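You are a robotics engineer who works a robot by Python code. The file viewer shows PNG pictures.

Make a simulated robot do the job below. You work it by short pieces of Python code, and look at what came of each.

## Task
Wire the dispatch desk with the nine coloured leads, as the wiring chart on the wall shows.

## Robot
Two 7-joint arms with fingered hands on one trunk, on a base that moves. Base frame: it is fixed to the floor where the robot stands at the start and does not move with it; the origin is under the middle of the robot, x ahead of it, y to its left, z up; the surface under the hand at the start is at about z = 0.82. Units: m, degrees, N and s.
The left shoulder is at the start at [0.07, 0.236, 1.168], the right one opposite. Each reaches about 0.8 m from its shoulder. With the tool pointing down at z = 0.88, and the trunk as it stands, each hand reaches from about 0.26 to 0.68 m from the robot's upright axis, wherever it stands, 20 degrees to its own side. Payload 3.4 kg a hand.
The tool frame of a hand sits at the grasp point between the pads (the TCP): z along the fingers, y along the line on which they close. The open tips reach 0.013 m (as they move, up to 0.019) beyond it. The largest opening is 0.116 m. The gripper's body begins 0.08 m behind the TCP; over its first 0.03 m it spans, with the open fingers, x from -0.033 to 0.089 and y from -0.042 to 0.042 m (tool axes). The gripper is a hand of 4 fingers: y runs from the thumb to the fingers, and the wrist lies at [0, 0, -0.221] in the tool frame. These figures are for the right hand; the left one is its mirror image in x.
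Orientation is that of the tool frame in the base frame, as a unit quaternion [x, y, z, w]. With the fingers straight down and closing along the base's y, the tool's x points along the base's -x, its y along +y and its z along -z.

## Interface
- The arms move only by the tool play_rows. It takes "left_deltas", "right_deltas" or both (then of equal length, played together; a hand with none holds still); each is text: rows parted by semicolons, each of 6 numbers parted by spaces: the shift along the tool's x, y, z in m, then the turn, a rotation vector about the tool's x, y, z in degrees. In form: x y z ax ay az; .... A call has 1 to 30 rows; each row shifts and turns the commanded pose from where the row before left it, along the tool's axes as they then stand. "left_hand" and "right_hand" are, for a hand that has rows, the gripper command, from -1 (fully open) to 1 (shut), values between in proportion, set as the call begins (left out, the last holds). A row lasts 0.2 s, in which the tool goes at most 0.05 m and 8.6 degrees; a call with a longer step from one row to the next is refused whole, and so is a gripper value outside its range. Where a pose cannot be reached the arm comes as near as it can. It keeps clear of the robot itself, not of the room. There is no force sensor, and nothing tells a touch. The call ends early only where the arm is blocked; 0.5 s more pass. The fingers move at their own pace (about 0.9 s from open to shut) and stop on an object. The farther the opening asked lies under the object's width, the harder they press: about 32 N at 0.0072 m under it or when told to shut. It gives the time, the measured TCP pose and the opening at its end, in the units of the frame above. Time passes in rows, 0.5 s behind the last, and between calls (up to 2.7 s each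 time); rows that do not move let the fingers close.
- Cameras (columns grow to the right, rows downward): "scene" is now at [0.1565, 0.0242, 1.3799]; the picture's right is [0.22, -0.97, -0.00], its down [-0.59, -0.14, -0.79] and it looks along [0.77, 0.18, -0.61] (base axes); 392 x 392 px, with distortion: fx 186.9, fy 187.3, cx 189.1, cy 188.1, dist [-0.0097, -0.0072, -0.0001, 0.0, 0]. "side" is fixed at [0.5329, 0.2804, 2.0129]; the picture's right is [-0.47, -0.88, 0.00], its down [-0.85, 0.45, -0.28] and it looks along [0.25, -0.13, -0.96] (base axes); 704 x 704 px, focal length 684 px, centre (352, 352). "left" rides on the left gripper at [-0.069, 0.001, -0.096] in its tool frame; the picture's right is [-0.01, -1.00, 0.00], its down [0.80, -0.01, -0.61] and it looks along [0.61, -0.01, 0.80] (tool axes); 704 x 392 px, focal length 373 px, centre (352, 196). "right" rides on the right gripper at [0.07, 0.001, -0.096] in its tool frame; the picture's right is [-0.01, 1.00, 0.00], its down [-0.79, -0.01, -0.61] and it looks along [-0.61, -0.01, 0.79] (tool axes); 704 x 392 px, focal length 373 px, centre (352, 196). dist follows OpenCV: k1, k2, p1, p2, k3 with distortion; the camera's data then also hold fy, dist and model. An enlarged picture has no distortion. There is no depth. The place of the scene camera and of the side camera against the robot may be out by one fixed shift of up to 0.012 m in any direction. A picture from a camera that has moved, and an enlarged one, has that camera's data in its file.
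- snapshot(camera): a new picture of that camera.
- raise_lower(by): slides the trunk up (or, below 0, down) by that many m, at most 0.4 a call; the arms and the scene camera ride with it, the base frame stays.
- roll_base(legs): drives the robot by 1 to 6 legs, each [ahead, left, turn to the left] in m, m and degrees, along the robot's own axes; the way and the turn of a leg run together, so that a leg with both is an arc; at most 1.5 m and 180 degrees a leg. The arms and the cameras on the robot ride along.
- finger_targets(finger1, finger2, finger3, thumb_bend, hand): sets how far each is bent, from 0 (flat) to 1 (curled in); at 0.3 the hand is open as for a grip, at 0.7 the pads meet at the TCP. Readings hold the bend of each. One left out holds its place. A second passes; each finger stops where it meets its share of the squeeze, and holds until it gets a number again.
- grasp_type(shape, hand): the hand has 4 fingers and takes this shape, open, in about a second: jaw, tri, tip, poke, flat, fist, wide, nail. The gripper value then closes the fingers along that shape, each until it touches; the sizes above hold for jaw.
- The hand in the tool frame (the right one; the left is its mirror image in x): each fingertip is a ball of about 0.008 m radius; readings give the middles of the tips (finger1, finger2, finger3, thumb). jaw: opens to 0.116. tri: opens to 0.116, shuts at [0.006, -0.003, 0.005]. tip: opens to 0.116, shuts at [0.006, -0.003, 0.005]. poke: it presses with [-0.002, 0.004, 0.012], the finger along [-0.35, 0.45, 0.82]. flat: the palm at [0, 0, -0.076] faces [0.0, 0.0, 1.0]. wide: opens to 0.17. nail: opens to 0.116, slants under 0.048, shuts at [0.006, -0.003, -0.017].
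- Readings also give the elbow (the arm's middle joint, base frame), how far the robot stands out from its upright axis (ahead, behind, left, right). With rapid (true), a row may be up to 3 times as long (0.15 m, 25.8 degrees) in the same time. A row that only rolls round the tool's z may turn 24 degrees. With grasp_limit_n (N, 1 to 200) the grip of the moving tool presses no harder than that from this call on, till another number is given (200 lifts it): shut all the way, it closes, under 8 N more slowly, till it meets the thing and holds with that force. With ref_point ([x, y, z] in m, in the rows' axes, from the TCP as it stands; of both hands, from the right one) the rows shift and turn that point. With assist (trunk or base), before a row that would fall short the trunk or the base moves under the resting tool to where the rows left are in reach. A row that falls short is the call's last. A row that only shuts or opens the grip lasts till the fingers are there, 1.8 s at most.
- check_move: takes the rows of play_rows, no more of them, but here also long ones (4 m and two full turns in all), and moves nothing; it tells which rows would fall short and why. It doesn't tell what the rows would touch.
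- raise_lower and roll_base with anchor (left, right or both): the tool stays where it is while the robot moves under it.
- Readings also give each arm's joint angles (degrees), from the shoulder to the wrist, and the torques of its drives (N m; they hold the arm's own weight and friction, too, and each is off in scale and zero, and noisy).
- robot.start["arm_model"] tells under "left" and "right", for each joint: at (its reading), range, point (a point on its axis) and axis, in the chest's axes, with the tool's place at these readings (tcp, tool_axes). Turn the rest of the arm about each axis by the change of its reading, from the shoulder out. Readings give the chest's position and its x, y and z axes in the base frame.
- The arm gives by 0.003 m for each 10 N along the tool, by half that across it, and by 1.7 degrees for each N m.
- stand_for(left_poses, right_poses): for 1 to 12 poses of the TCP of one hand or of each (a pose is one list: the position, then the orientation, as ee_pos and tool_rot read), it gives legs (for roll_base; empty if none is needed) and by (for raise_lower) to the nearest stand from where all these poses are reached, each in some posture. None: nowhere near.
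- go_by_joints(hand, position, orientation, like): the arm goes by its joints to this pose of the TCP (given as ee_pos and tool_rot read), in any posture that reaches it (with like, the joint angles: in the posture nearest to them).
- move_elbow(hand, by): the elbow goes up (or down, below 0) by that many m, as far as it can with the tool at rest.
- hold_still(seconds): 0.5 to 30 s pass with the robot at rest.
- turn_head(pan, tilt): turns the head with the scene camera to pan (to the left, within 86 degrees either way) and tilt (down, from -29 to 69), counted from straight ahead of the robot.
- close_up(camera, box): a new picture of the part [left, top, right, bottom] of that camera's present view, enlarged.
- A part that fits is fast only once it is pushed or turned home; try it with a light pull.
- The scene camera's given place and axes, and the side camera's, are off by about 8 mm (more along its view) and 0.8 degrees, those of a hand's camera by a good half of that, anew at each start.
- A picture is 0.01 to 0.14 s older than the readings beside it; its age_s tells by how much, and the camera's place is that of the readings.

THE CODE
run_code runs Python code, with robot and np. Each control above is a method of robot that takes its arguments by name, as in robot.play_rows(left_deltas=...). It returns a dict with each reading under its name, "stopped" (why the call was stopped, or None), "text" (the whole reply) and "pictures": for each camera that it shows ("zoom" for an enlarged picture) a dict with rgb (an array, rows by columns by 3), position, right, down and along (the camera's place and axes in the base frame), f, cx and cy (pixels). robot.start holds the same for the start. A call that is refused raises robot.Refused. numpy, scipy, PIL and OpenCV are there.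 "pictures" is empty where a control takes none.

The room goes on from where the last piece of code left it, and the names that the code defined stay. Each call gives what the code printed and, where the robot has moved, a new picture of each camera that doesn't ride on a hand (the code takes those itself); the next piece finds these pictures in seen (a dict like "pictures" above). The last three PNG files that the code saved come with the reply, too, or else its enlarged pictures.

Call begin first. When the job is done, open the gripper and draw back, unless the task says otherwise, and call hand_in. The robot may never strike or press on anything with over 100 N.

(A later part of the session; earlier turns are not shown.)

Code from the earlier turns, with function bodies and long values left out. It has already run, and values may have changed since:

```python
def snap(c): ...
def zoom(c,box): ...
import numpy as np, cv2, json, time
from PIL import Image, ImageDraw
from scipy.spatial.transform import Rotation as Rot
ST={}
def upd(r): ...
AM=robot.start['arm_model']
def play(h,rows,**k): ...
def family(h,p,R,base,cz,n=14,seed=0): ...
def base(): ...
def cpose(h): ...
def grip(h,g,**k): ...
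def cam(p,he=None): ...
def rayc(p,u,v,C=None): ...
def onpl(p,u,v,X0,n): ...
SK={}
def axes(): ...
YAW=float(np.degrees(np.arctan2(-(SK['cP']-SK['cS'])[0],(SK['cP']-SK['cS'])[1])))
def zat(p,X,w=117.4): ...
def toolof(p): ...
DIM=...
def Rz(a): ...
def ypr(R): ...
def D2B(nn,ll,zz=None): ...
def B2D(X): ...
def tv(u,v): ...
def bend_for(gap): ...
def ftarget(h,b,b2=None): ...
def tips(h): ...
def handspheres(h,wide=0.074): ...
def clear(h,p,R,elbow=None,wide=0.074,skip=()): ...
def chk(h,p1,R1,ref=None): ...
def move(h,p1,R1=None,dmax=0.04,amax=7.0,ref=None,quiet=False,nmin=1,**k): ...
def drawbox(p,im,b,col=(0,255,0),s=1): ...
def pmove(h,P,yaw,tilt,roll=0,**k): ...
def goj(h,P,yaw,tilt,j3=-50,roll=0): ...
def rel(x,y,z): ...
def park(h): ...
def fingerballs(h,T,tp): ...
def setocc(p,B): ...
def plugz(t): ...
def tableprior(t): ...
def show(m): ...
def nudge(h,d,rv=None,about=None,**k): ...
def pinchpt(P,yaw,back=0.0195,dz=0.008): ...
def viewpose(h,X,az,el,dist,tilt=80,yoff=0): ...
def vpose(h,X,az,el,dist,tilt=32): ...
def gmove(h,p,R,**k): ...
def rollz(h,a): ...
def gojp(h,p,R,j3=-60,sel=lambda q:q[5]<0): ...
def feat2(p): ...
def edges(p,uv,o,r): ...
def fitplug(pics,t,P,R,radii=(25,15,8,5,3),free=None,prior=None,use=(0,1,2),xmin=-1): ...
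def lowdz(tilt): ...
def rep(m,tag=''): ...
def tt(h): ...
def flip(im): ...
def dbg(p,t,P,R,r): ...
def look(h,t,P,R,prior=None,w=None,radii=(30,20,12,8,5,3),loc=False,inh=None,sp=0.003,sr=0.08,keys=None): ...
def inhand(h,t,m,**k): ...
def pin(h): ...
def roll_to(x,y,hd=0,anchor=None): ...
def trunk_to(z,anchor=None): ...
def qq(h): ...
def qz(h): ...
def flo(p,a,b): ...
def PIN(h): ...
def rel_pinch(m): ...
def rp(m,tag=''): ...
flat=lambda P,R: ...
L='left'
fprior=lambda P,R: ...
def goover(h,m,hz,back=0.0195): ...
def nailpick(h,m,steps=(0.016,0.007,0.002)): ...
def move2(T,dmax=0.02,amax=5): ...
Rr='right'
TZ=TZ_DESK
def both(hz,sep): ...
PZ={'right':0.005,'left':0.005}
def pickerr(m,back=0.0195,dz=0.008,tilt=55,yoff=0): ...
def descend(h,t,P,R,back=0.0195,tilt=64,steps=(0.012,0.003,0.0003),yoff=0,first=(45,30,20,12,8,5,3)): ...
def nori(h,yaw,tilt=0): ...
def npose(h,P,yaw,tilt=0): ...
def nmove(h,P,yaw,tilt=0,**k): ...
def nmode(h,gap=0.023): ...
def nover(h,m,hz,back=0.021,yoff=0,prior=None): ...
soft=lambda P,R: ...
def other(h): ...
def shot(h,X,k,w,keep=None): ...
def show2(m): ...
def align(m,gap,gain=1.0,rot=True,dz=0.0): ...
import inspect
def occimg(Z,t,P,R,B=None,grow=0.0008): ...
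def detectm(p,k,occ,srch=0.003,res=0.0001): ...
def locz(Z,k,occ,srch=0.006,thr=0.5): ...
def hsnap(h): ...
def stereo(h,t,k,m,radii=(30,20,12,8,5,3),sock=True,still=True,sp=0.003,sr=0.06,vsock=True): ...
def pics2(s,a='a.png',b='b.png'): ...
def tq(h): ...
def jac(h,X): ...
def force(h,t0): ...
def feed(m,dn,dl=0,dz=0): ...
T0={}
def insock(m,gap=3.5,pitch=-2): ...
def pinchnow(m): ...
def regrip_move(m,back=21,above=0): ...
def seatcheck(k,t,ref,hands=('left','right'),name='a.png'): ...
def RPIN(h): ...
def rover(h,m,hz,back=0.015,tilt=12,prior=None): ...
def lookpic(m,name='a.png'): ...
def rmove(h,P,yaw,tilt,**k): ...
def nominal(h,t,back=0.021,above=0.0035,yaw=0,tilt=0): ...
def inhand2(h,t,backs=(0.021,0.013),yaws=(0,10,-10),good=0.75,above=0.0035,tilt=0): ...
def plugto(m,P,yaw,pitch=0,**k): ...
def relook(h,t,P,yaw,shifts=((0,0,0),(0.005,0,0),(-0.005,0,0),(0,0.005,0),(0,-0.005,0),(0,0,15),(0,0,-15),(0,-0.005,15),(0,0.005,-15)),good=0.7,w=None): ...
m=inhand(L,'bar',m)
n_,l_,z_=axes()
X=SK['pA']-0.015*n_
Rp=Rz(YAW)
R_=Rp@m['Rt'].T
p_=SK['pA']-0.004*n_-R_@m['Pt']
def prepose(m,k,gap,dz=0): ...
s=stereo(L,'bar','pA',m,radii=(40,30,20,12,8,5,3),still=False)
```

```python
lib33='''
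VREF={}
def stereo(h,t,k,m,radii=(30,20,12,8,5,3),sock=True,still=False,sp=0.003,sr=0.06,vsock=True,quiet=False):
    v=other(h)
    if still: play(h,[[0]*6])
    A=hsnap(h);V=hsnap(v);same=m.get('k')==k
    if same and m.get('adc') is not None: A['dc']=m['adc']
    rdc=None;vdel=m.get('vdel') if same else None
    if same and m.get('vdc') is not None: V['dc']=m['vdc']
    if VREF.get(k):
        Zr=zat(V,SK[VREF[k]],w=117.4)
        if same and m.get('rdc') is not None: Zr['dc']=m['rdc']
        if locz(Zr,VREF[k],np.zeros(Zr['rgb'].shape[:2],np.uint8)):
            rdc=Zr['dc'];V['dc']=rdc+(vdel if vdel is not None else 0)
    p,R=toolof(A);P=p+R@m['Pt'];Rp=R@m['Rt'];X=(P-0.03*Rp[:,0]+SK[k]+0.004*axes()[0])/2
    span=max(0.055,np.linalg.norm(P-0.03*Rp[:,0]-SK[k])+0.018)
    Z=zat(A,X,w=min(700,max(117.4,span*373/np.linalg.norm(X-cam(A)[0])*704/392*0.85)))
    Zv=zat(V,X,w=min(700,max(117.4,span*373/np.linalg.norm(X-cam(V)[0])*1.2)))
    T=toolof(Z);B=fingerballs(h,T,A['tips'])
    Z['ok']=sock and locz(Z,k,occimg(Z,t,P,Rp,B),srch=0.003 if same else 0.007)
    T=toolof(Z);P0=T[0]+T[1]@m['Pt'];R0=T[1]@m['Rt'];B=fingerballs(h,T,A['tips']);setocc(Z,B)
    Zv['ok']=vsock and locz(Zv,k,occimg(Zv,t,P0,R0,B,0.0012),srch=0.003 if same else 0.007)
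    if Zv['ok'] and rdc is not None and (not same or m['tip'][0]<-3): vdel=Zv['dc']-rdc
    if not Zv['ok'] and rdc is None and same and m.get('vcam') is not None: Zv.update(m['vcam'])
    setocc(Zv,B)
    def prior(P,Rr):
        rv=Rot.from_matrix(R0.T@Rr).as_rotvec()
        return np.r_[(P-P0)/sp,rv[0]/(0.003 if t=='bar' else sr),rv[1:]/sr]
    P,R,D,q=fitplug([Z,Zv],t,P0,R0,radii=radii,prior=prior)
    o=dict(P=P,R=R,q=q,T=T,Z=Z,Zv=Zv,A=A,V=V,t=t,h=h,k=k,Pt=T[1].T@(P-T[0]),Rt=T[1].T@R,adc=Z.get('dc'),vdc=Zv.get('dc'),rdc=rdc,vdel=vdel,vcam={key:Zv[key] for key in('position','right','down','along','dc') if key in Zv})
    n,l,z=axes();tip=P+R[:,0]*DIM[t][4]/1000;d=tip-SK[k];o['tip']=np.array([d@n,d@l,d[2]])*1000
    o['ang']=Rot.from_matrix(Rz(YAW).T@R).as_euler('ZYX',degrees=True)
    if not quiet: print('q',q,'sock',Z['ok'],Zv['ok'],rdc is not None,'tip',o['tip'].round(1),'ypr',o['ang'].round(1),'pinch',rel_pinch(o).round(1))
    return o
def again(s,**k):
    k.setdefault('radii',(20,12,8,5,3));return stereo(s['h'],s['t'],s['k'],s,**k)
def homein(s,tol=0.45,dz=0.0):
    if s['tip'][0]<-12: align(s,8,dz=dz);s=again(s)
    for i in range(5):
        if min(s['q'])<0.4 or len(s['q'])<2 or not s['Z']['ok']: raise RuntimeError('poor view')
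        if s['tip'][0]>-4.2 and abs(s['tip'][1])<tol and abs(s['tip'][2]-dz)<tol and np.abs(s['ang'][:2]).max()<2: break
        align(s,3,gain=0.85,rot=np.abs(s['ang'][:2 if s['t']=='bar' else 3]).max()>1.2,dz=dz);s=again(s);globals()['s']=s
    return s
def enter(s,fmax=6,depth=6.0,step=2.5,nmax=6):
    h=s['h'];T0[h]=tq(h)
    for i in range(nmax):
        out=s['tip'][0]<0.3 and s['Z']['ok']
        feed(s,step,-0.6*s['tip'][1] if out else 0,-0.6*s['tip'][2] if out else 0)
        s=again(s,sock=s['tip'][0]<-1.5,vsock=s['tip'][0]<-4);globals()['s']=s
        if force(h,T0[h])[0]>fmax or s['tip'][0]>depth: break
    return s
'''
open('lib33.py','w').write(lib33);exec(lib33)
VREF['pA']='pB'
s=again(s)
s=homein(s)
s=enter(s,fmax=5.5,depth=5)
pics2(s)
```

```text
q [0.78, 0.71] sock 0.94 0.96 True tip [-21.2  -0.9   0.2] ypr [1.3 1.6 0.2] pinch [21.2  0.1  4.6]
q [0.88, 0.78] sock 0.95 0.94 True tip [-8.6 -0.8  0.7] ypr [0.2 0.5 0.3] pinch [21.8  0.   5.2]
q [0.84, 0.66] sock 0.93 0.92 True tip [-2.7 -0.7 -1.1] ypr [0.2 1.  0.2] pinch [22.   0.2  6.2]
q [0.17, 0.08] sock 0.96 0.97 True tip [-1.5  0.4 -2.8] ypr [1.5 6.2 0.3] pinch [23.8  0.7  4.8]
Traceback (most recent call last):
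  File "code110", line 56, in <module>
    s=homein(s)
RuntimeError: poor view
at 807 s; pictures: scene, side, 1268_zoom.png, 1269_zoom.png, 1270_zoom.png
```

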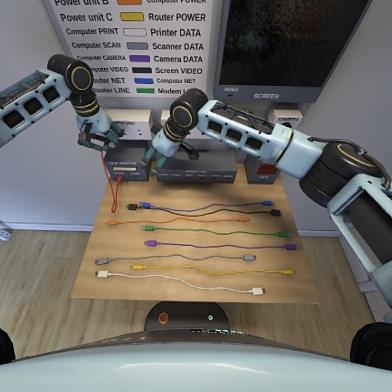

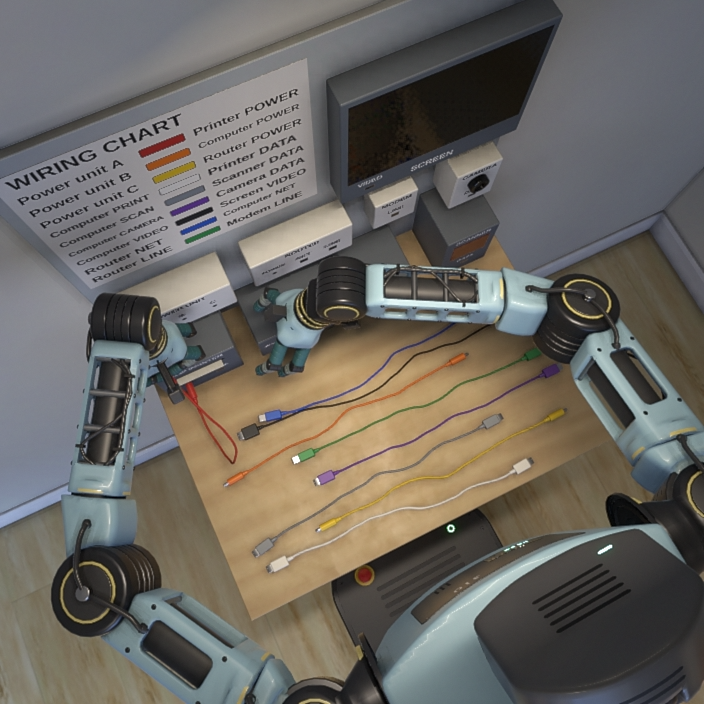

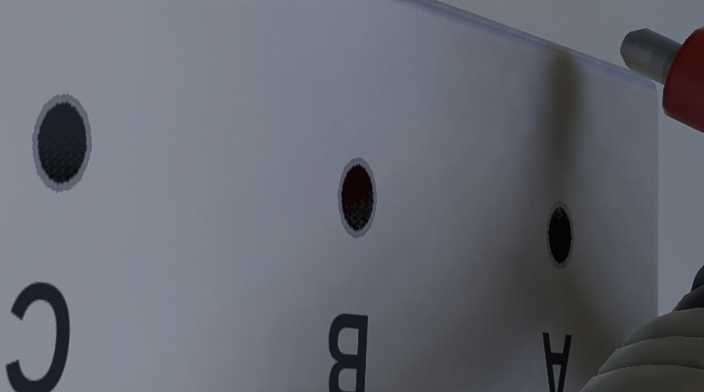

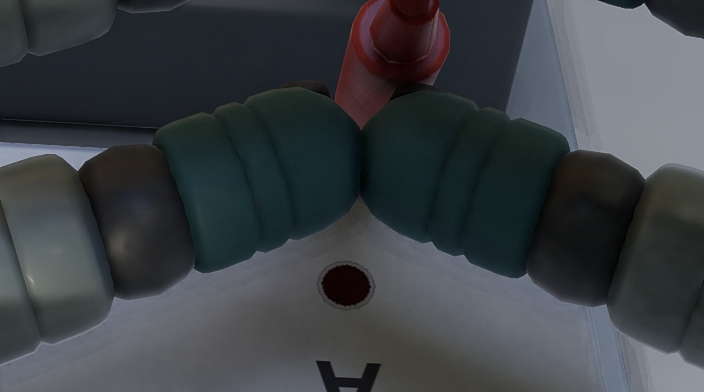

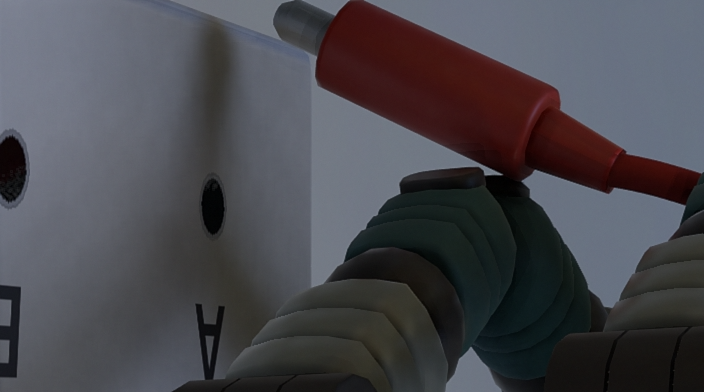

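```python
p_,R_=cpose(Rr)
move2({L:npose(L,D2B(0.82,0.42,1.02),-5),Rr:(p_+[-0.07,-0.12,0.03],R_)},dmax=0.035,amax=6)
move2({L:npose(L,D2B(0.70,0.28,1.0),-60),Rr:(p_+[-0.10,-0.36,0.06],Rz(-25)@R_)},dmax=0.03,amax=6)
nmove(L,D2B(0.66,0.16,0.95),-90,dmax=0.025,amax=6)
nmove(L,D2B(0.654,0.11,0.885),-100,dmax=0.02,amax=6)
A=hsnap(L);print((tips(L)*1000).round(1).tolist(),ST['clock'])
Image.fromarray(flip(A['rgb'])).save('a.png')
```

```text
left [-0.2  2.9  0.6] [0.1 0.2 0. ] [77, 50, -75, 95, 82, -95, -51]
right [-1.7 -1.2  0.2] [-0.2 -0.   0.2] [71, 40, -73, 109, 78, -68, -91]
left [-2.1  1.7 -0.6] [ 0.1 -0.1 -0.3] [74, 44, -80, 119, 80, -94, -75]
right [-0.7 -0.3 -2.5] [-0.1  0.2 -0.2] [64, 86, -62, 125, 92, -62, -95]
left err mm [-1.7  1.5  0.8] deg [-0.2  0.2  0. ] q [72, 21, -89, 111, 72, -90, -90] elbow [0.64 0.45 1.16]
left err mm [ 0.5  2.6 -0.9] deg [-0.2  0.   0.1] q [68, 10, -95, 97, 67, -84, -100] elbow [0.64 0.4  1.13]
[[-18.5, 2.8, -17.2], [19.5, 6.9, -19.3], [18.9, -7.0, -20.2], [-19.0, -13.5, -18.0]] 816.0
at 816 s; pictures: scene, side, a.png
```

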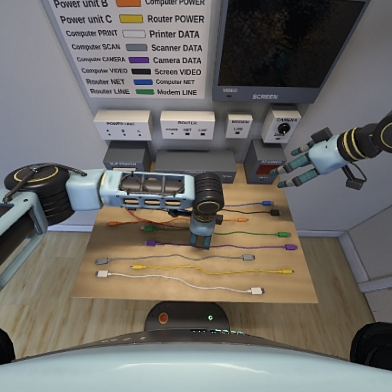

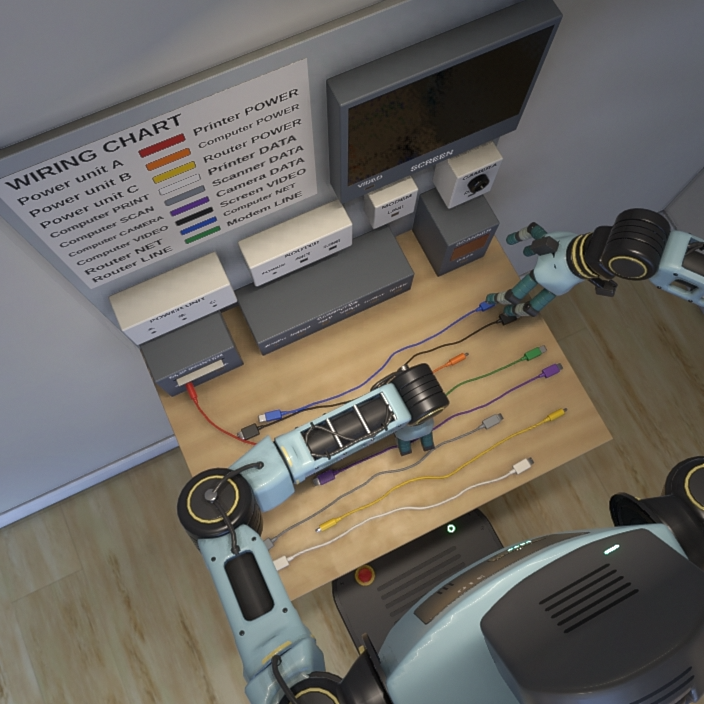

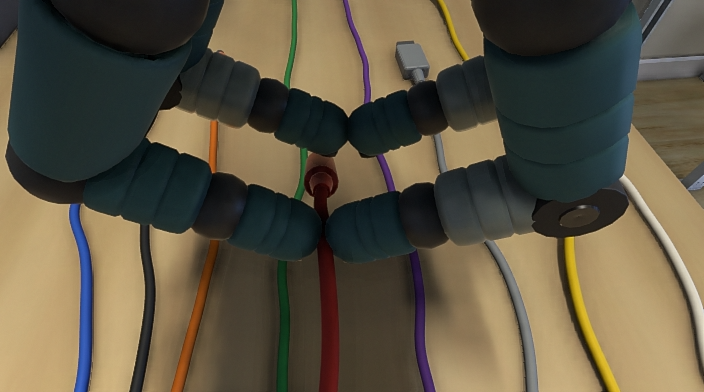

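```python
nudge(L,[0,0,0.008])
ftarget(L,bend_for(0.04));print((tips(L)*1000).round(1).tolist())
A=hsnap(L)
def scenezoom(X,w=66):
    p=snap('scene');d=np.array(X)-np.array(p['position']);u=189.1+186.9*(d@np.array(p['right']))/(d@np.array(p['along']));v=188.1+187.3*(d@np.array(p['down']))/(d@np.array(p['along']))
    return zoom('scene',[u-w/2,v-w/2,u+w/2,v+w/2])
Zs=scenezoom(pin(L)+[0,0.01,-0.01])
Image.fromarray(np.hstack([flip(A['rgb']),cv2.resize(Zs['rgb'],(392,392))])).save('a.png')
```

```text
[[-18.5, 2.8, -17.2], [19.8, 7.1, -16.6], [18.7, -6.6, -17.8], [-19.0, -13.5, -18.0]]
at 818 s; pictures: scene, side, a.png
```

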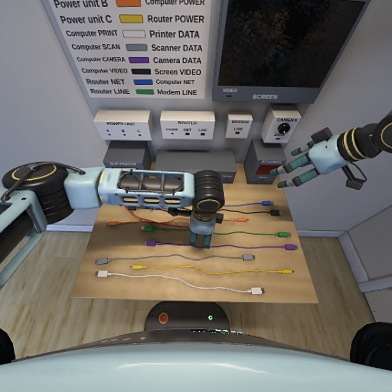

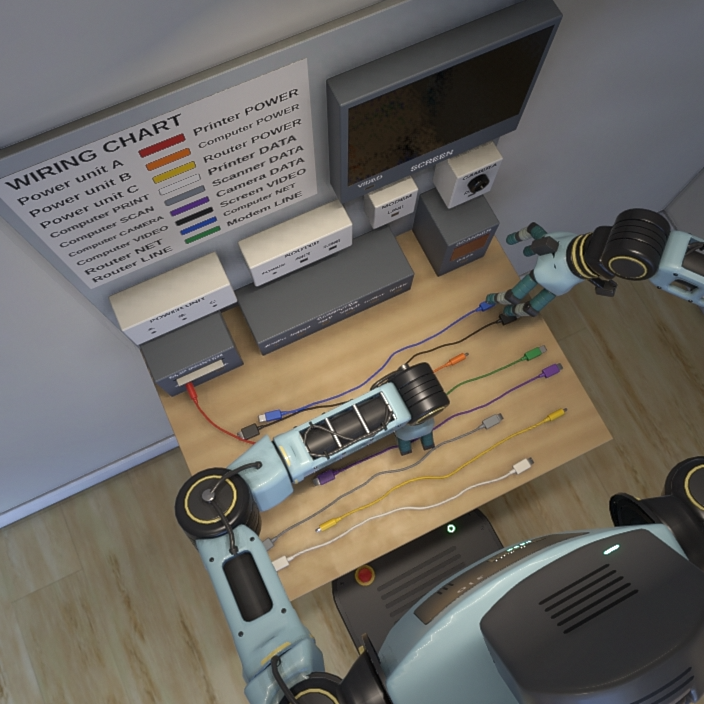

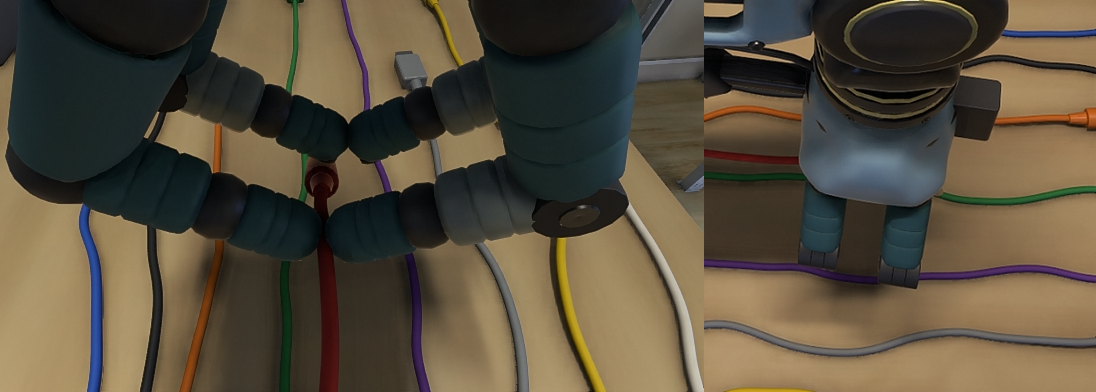

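```python
for i_ in range(2):
    ftarget(L,0.42);print((tips(L)*1000).round(1).tolist(),ST['left_bend'])
    if tips(L)[1,2]>0.002: break
A=hsnap(L);Zs=scenezoom(pin(L)+[0,0.01,-0.01])
Image.fromarray(np.hstack([flip(A['rgb']),cv2.resize(Zs['rgb'],(392,392))])).save('a.png')
```

```text
[[-18.5, 2.8, -17.2], [19.0, 16.0, -9.0], [18.9, -16.5, -9.7], [-19.0, -13.5, -18.0]] [0.78, 0.69, 0.69, 0.48]
[[-18.5, 2.8, -17.2], [19.0, 24.1, -4.2], [18.8, -24.2, -6.3], [-19.0, -13.5, -18.0]] [0.78, 0.61, 0.61, 0.48]
at 821 s; pictures: scene, side, a.png
```

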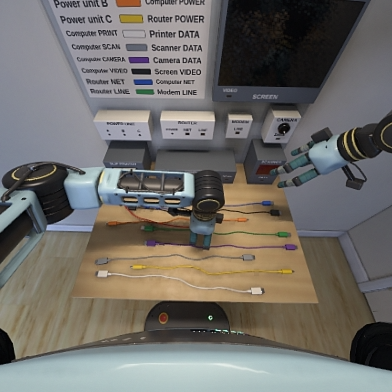

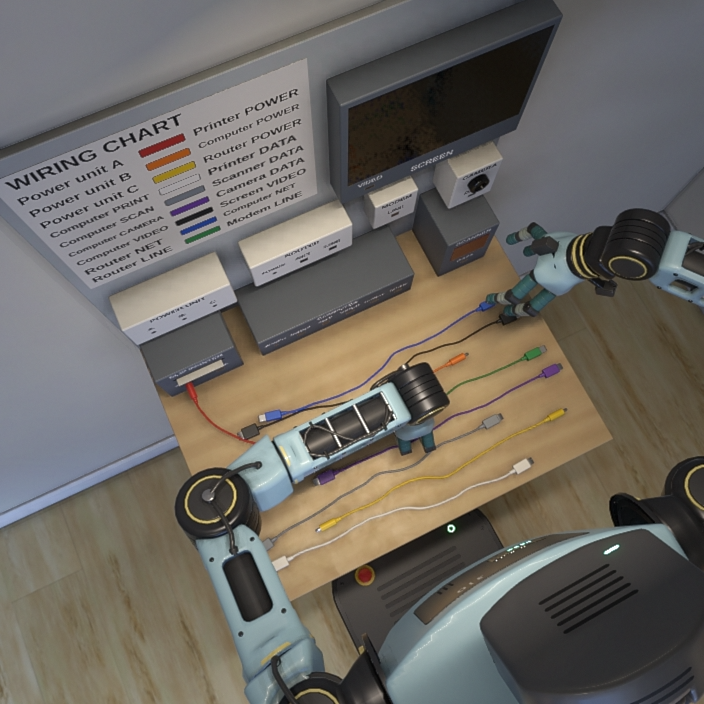

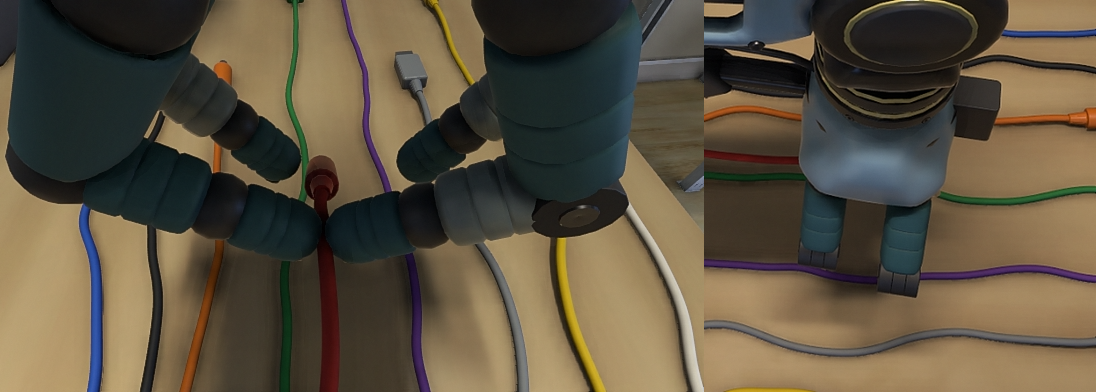

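```python
p_,R_=cpose(L);c0=p_+R_@RPIN(L);print(B2D(c0))
rmove(L,D2B(0.655,0.135,TZ+0.05),-100,15,dmax=0.008,amax=4)
rmove(L,D2B(0.655,0.15,TZ+0.0135),-100,25,dmax=0.008,amax=4)
A=hsnap(L);Image.fromarray(flip(A['rgb'])).save('b.png')
grip(L,1-2*0.02/0.116,grasp_limit_n=200);print((tips(L)*1000).round(1).tolist())
nudge(L,[0,0,0.02],dmax=0.01)
nmove(L,D2B(0.652,0.112,TZ+0.032),-102,0)
m=relook(L,'bar',D2B(0.648,0.09,0),-102,w=200);lookpic(m)
```

```text
[0.6589 0.1477 0.893 ]
left err mm [-1.7  1.4  0.5] deg [0.1 0.1 0.2] q [62, 18, -92, 102, 65, -70, -105] elbow [0.62 0.44 1.11]
left err mm [-1.7  3.2  0. ] deg [-0.2  0.2 -0.3] q [56, 26, -92, 102, 65, -57, -113] elbow [0.6  0.47 1.1 ]
[[-18.5, 2.8, -17.2], [19.2, 22.1, -17.2], [18.8, -22.3, -17.0], [-18.7, -15.6, -16.5]]
left err mm [-0.6  3.  -0.6] deg [-0.1  0.1 -0.1] q [65, 10, -98, 94, 64, -80, -102] elbow [0.63 0.4  1.12]
 q [0.23] P [0.6554 0.054  0.8248] ypr [-79.96   0.    -0.  ] pinch back/side/above [24.31 -4.83 25.  ] tips [[22.8, -16.8], [-22.6, -17.2]]
at 829 s; pictures: scene, side, b.png, a.png
```

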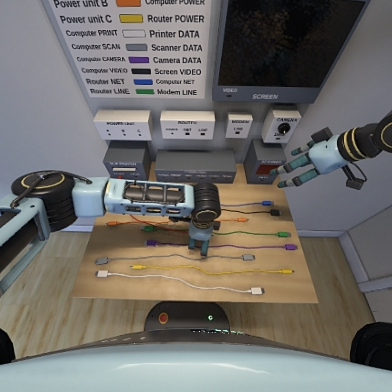

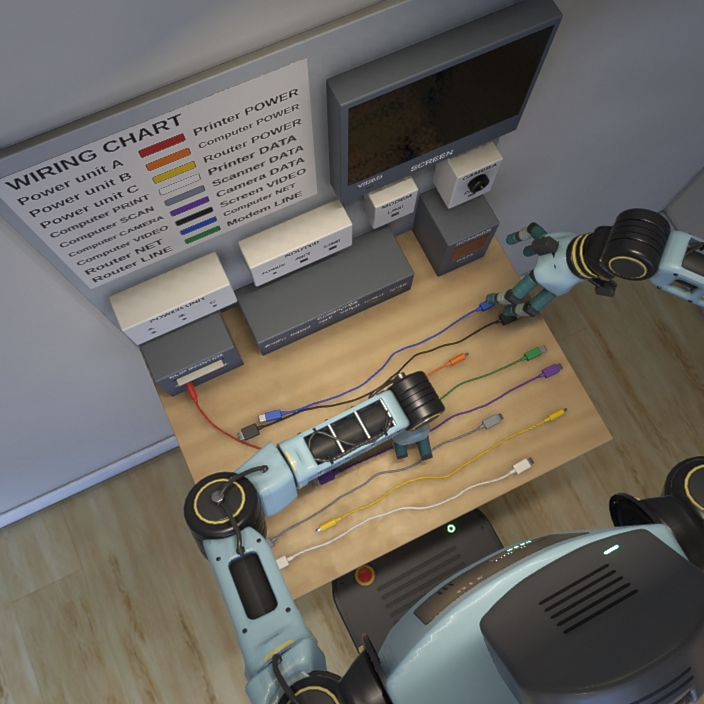

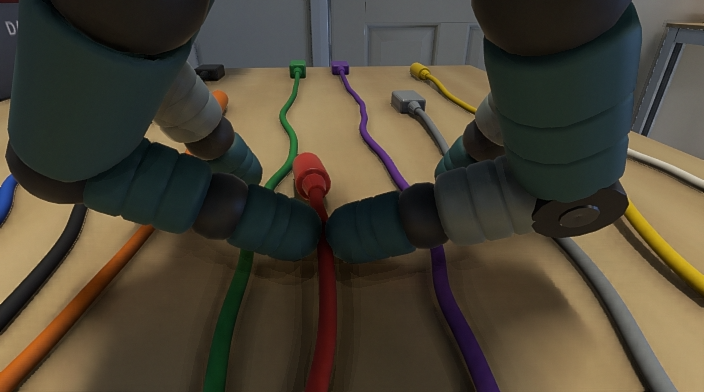

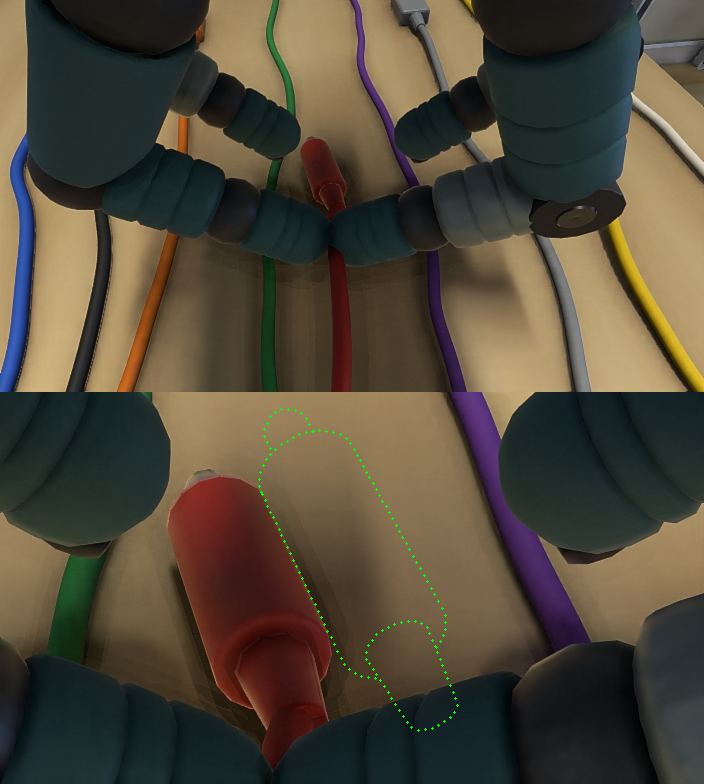

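```python
nudge(L,[0,0.004,-0.012],dmax=0.006)
for g_ in (0.026,0.032):
    grip(L,1-2*g_/0.116,grasp_limit_n=200);print((tips(L)*1000).round(1).tolist(),ST['left_gripper_width'])
    if tips(L)[0,1]-tips(L)[3,1]>0.028: break
A=hsnap(L);Image.fromarray(flip(A['rgb'])).save('a.png');print(ST['text'][-600:])
```

```text
[[-18.8, 20.5, -17.1], [19.2, 20.7, -16.4], [19.0, -20.4, -17.4], [-18.8, -20.8, -16.7]] 0.0255
.0184, 0.0515, 0.004], [-0.0191, -0.0512, 0.004], [0.0192, -0.0509, 0.0047]]
right_joint angles: [63.7, 86.1, -62.4, 124.6, 91.4, -62.0, -94.6]
right_joint torques: [7.11, 5.48, 6.26, 0.96, -0.16, 0.51, 0.15]
right_elbow: [0.4185, -0.3576, 1.2332]
left joints allow a turn about the tool's z of: [70.0, -310.0]
trunk travel left (down, up): [-0.746, 0.194]
robot x, y, heading: [0.3079, 0.1485, -0.8]
stands out: [0.518, 0.263, 0.31, 0.575]
chest position: [0.3117, 0.1467, 1.2394]
chest axes: [[0.9999, -0.0158, -0.0023], [0.0158, 0.9999, 0.0014], [0.0022, -0.0015, 1.0]]
head pan, tilt: [0.0, 54.9]
at 831 s; pictures: scene, side, a.png
```

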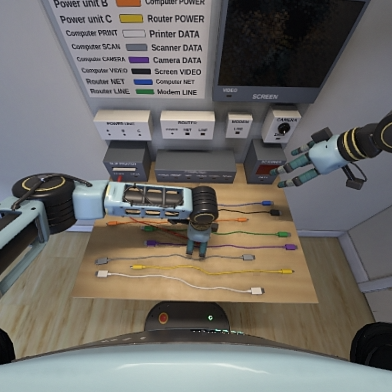

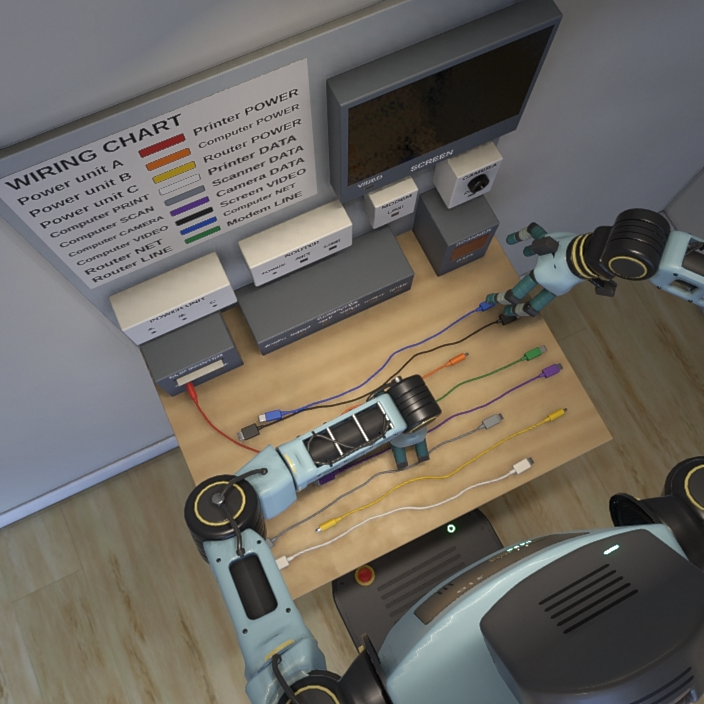

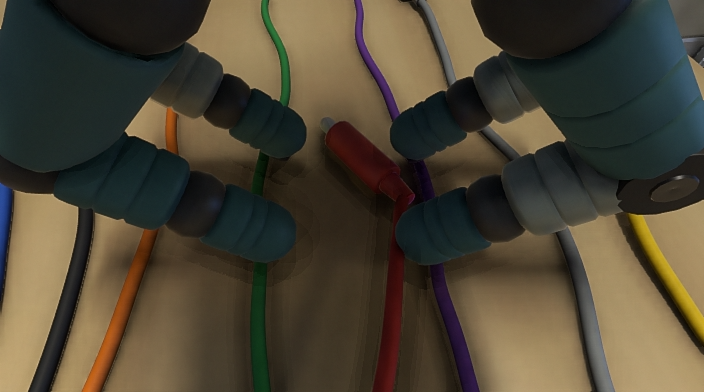

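```python
A=hsnap(L);pl=lambda u,v:onpl(A,703-u,391-v,np.array([0,0,plugz('bar')]),np.array([0,0,1.]))
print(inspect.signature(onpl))
def hpt(A,u,v,z):
    o,d=rayc(A,703-u,391-v);return o+d*(z-o[2])/d[2]
P=hpt(A,337,132,plugz('bar'));Q=hpt(A,402,197,plugz('bar'));yw=np.degrees(np.arctan2(*(P-Q)[[1,0]]));print(B2D(P),yw)
m=relook(L,'bar',P,yw);lookpic(m,'b.png')
grip(L,1-2*0.022/0.116,grasp_limit_n=200)
yo=-102-ypr(m['R'])[0]+12
m=nover(L,m,0.012,back=0.019,yoff=yo);m=nover(L,m,0.003,back=0.019,yoff=yo)
lookpic(m)
```

```text
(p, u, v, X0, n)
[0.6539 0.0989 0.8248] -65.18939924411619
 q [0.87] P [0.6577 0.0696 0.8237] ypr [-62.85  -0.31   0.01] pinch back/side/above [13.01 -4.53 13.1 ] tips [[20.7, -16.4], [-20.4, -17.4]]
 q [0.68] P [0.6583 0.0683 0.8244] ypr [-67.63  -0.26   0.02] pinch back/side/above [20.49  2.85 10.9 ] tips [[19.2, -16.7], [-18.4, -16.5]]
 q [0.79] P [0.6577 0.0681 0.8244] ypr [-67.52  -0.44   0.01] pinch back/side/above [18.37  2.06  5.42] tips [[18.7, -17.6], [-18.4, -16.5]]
at 835 s; pictures: scene, side, b.png, a.png
```

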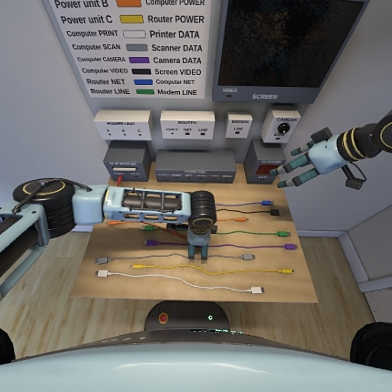

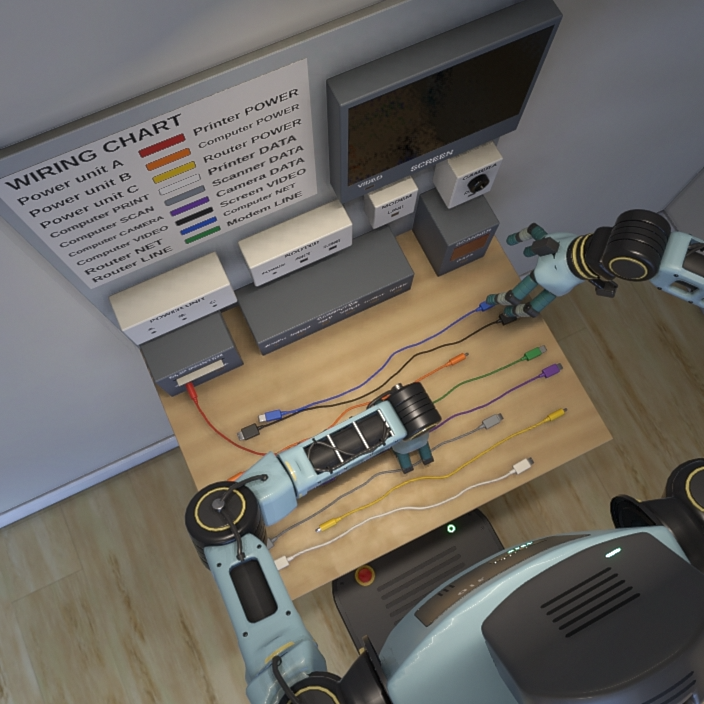

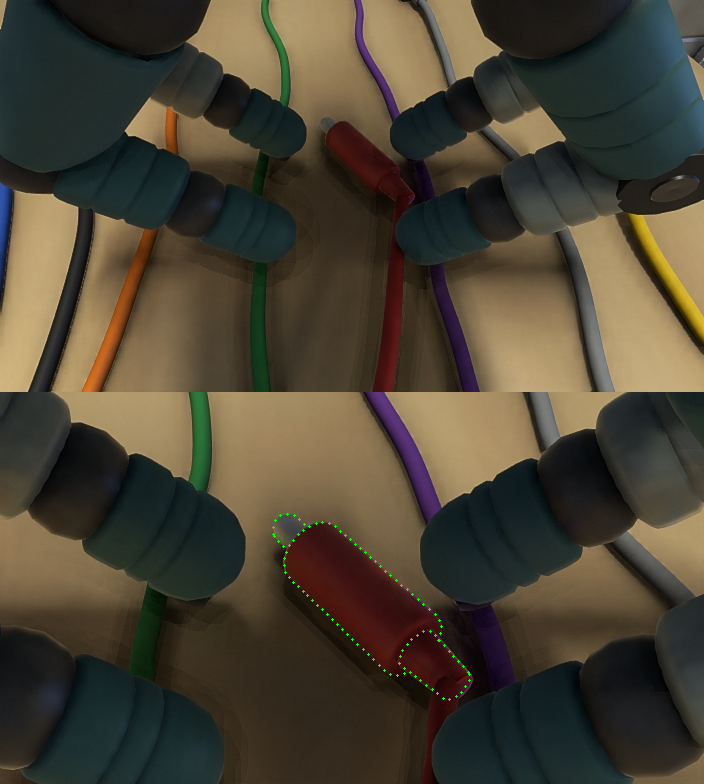

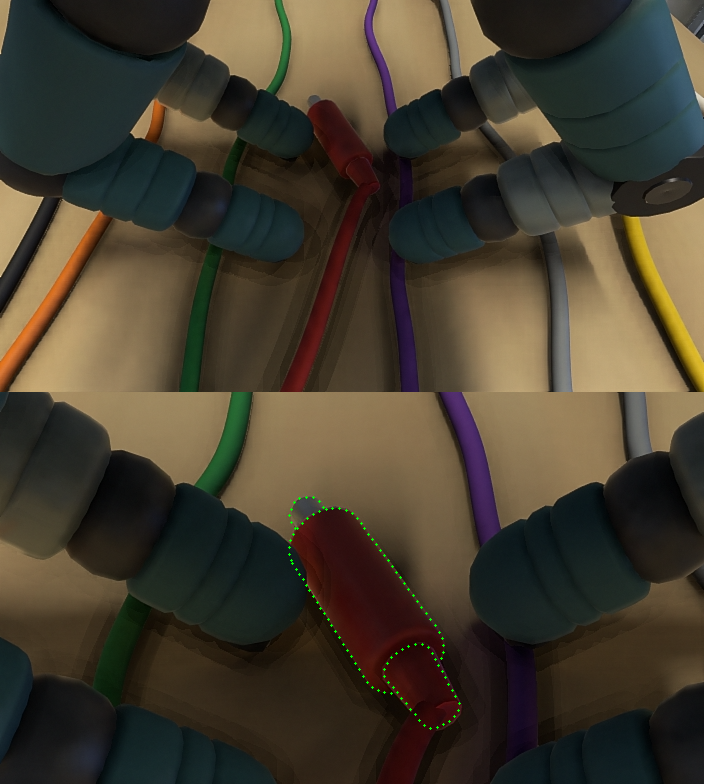

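```python
n_,l_,z_=axes()
nudge(L,0.003*z_,dmax=0.005);grip(L,1-2*0.016/0.116);nudge(L,0.003*n_,dmax=0.005);nudge(L,-0.004*z_,dmax=0.005)
grip(L,1,grasp_limit_n=5);print((tips(L)*1000).round(1).tolist())
nudge(L,0.008*z_,dmax=0.005)
m=inhand2(L,'bar',backs=(0.019,0.013),yaws=(10,0,20));lookpic(m,'b.png')
nmove(L,D2B(0.655,0.097,TZ+0.017),-104,dmax=0.008,amax=4)
nudge(L,-0.007*z_,dmax=0.005)
grip(L,1-2*0.017/0.116,grasp_limit_n=200);print((tips(L)*1000).round(1).tolist())
nudge(L,0.006*z_,dmax=0.005);play(L,[[0]*6]*3)
m=relook(L,'bar',D2B(0.651,0.08,0),-104);lookpic(m)
```

```text
[[-19.0, 12.7, -19.7], [18.7, 17.1, -20.2], [19.3, -6.3, -18.3], [-19.5, -2.9, -19.2]]
in hand q [0.25] pinch [15.63  3.69  4.22] yaw/pitch/roll in hand [18.7   0.83 -0.01]
left err mm [0.6 1.4 0. ] deg [-0.2  0.4 -0. ] q [63, 6, -99, 89, 63, -79, -105] elbow [0.62 0.38 1.11]
[[-18.7, 17.1, -17.1], [19.3, 15.9, -18.0], [18.5, -17.5, -17.8], [-18.8, -17.1, -16.9]]
 q [0.79] P [0.6507 0.0472 0.8251] ypr [-111.25    0.26    0.  ] pinch back/side/above [18.83 -1.15  8.84] tips [[18.1, -17.1], [-17.5, -17.8]]
at 846 s; pictures: scene, side, b.png, a.png
```

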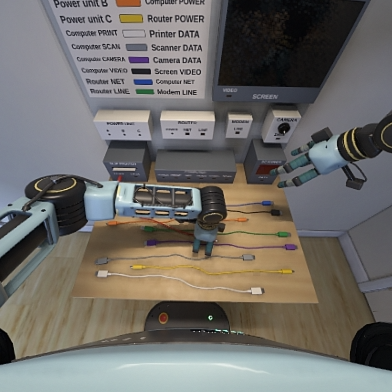

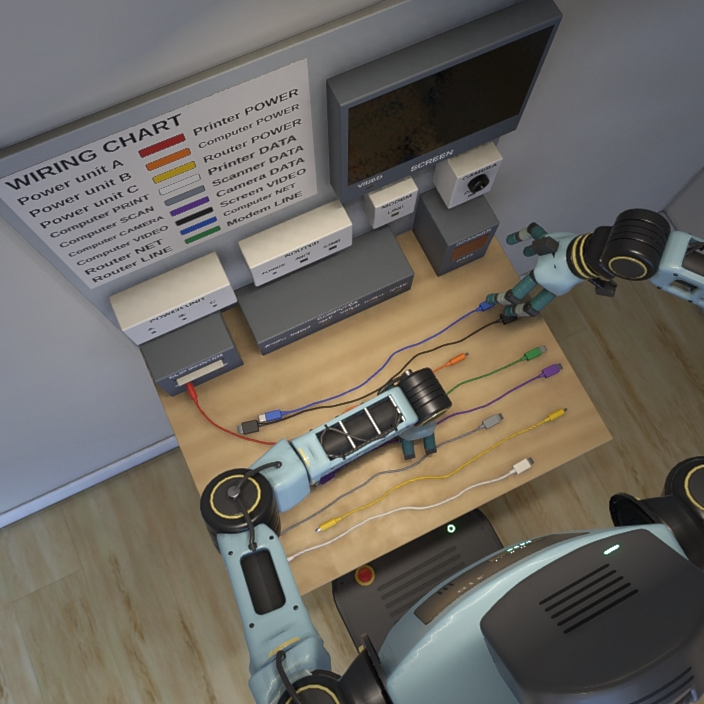

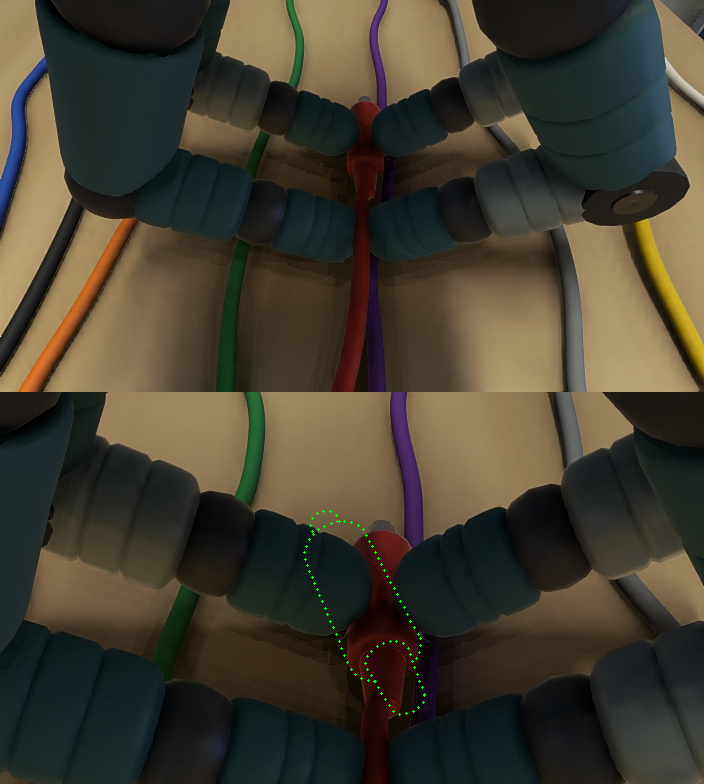

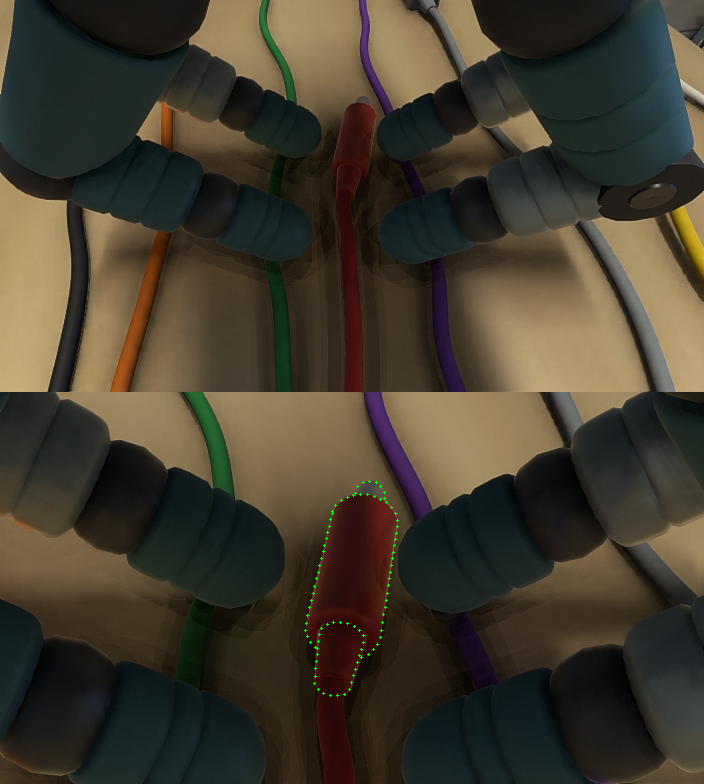

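```python
def fall(h,b): return upd(robot.finger_targets(finger1=float(b),finger2=float(b),finger3=float(b),thumb_bend=float(b),hand=h))
nudge(L,0.035*z_,dmax=0.015)
for i_ in range(3):
    fall(L,bend_for(0.018));print((tips(L)*1000).round(1).tolist())
    if tips(L)[:,2].min()>0.003: break
PZ[L]=0.005
m=relook(L,'bar',m['P'],ypr(m['R'])[0])
for hz in (0.012,0.0042):
    m=nover(L,m,hz,back=0.019,yoff=4)
lookpic(m,'b.png')
fall(L,bend_for(0.056));print((tips(L)*1000).round(1).tolist())
m=relook(L,'bar',m['P'],ypr(m['R'])[0]);lookpic(m)
```

```text
[[-19.2, 6.9, -4.4], [19.2, 9.5, -3.4], [18.7, -7.8, -3.1], [-18.4, -18.7, 5.3]]
[[-18.7, 17.4, 4.2], [18.8, 17.9, 4.2], [19.2, -18.4, 4.1], [-18.4, -18.7, 5.3]]
 q [0.77] P [0.6495 0.0465 0.8245] ypr [-111.19    0.19   -0.  ] pinch back/side/above [18.82 -2.51 21.68] tips [[17.9, 4.2], [-18.4, 4.1]]
 q [0.79] P [0.6495 0.0463 0.8255] ypr [-111.11    0.15    0.02] pinch back/side/above [19.54  0.66 13.91] tips [[17.9, 4.2], [-18.4, 4.1]]
 q [0.69] P [0.6503 0.0458 0.8257] ypr [-110.95    0.05    0.01] pinch back/side/above [19.66  0.64  6.81] tips [[17.9, 4.2], [-18.4, 4.1]]
[[-18.9, 35.0, 4.4], [19.5, 31.8, 4.4], [19.7, -35.4, 5.2], [-18.9, -32.9, 3.7]]
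 q [0.77] P [0.6499 0.0453 0.8248] ypr [-111.15    0.02   -0.01] pinch back/side/above [19.35 -0.69  5.32] tips [[31.8, 4.4], [-35.4, 5.2]]
at 853 s; pictures: scene, side, b.png, a.png
```

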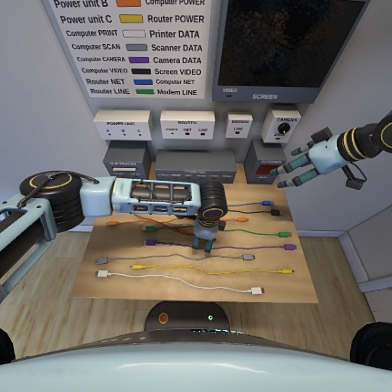

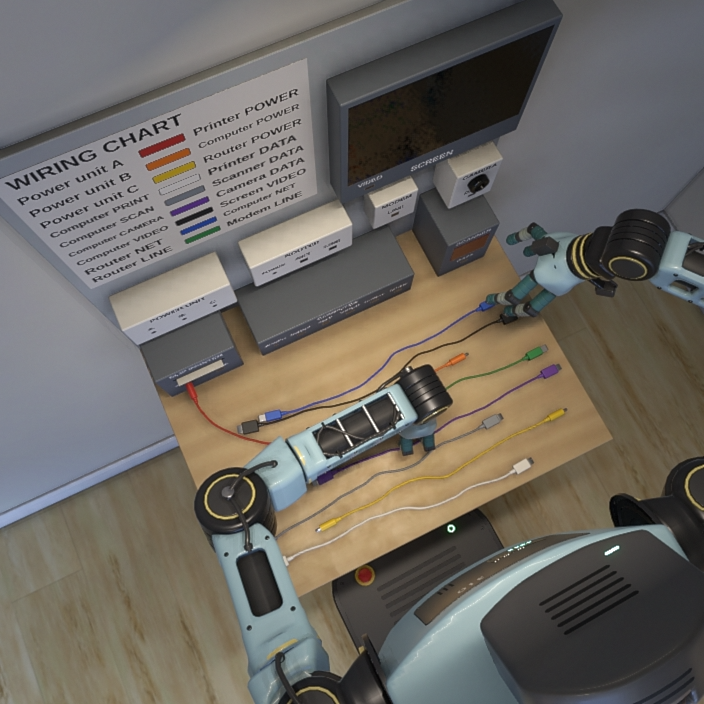

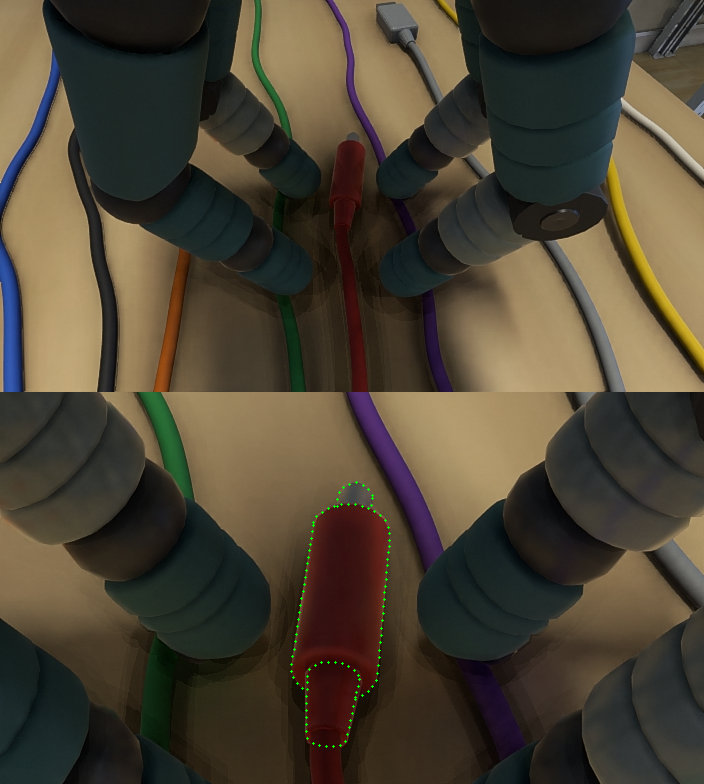

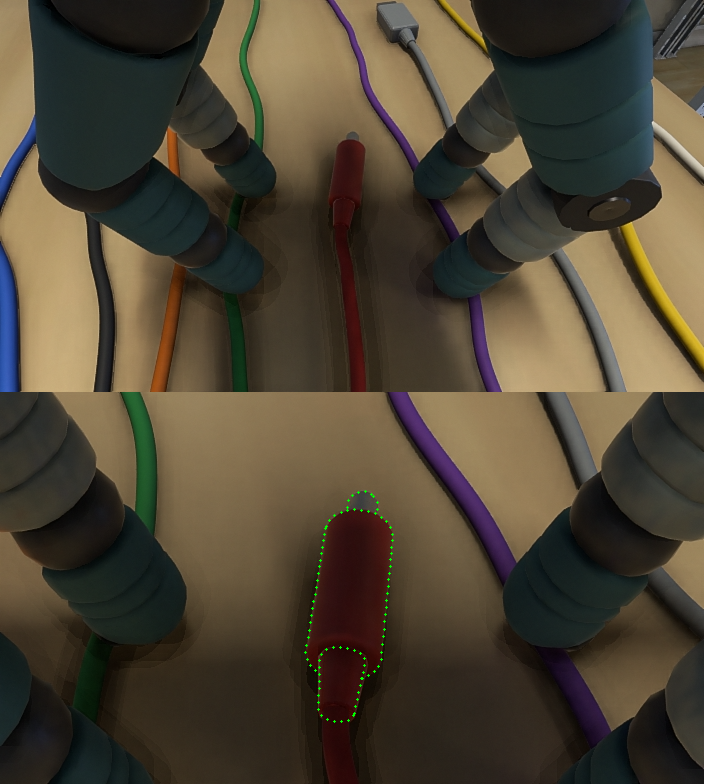

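```python
fall(L,bend_for(0.018));print((tips(L)*1000).round(1).tolist())
m=relook(L,'bar',m['P'],ypr(m['R'])[0])
m=nover(L,m,0.0035,back=0.020,yoff=2)
play(L,[[0]*6],grasp_limit_n=5)
for i_ in range(3):
    fall(L,0.76);print((tips(L)*1000).round(1).tolist())
    if tips(L)[0,1]-tips(L)[3,1]<0.019: break
m=inhand(L,'bar',m);rp(m);lookpic(m,'b.png')
grip(L,1,grasp_limit_n=5);print((tips(L)*1000).round(1).tolist())
for i_ in range(3):
    if tips(L)[:,2].max()<-0.014: break
    play(L,[[0]*6]*3);print((tips(L)*1000).round(1).tolist())
A=hsnap(L);Image.fromarray(flip(A['rgb'])).save('a.png')
```

```text
[[-18.8, 19.0, 5.1], [19.1, 25.1, 4.6], [19.6, -18.2, 5.0], [-18.6, -17.8, 3.9]]
 q [0.79] P [0.6497 0.0458 0.8247] ypr [-111.17    0.14   -0.01] pinch back/side/above [18.58  5.89  5.66] tips [[25.1, 4.6], [-18.2, 5.0]]
 q [0.79] P [0.6503 0.0469 0.8247] ypr [-111.07   -0.17   -0.  ] pinch back/side/above [19.54  2.42  6.12] tips [[25.1, 4.6], [-18.2, 5.0]]
[[-18.5, 11.3, 1.7], [19.4, 25.7, 3.9], [19.7, -6.3, 1.0], [-18.7, -6.9, 2.4]]
 q [0.18] P [0.6561 0.044  0.8213] ypr [-107.19    1.35    0.4 ] pinch back/side/above [20.89 15.41 11.05] tips [[26.3, 3.6], [0.5, -2.1]]
[[-18.7, 42.6, 3.5], [19.0, 31.0, -11.1], [18.4, -42.6, 3.4], [-19.2, -41.5, 5.2]]
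[[-18.7, 42.6, 3.5], [18.4, 16.2, -16.6], [18.4, -42.6, 3.4], [-19.2, -41.5, 5.2]]
[[-18.9, 40.4, 4.7], [18.5, 2.5, -18.3], [18.9, -40.1, 3.6], [-18.0, -41.4, 5.5]]
[[-19.0, 34.2, -9.0], [19.4, 3.9, -16.8], [18.5, -33.2, -8.3], [-17.9, -34.1, -8.8]]
at 864 s; pictures: scene, side, b.png, a.png
```

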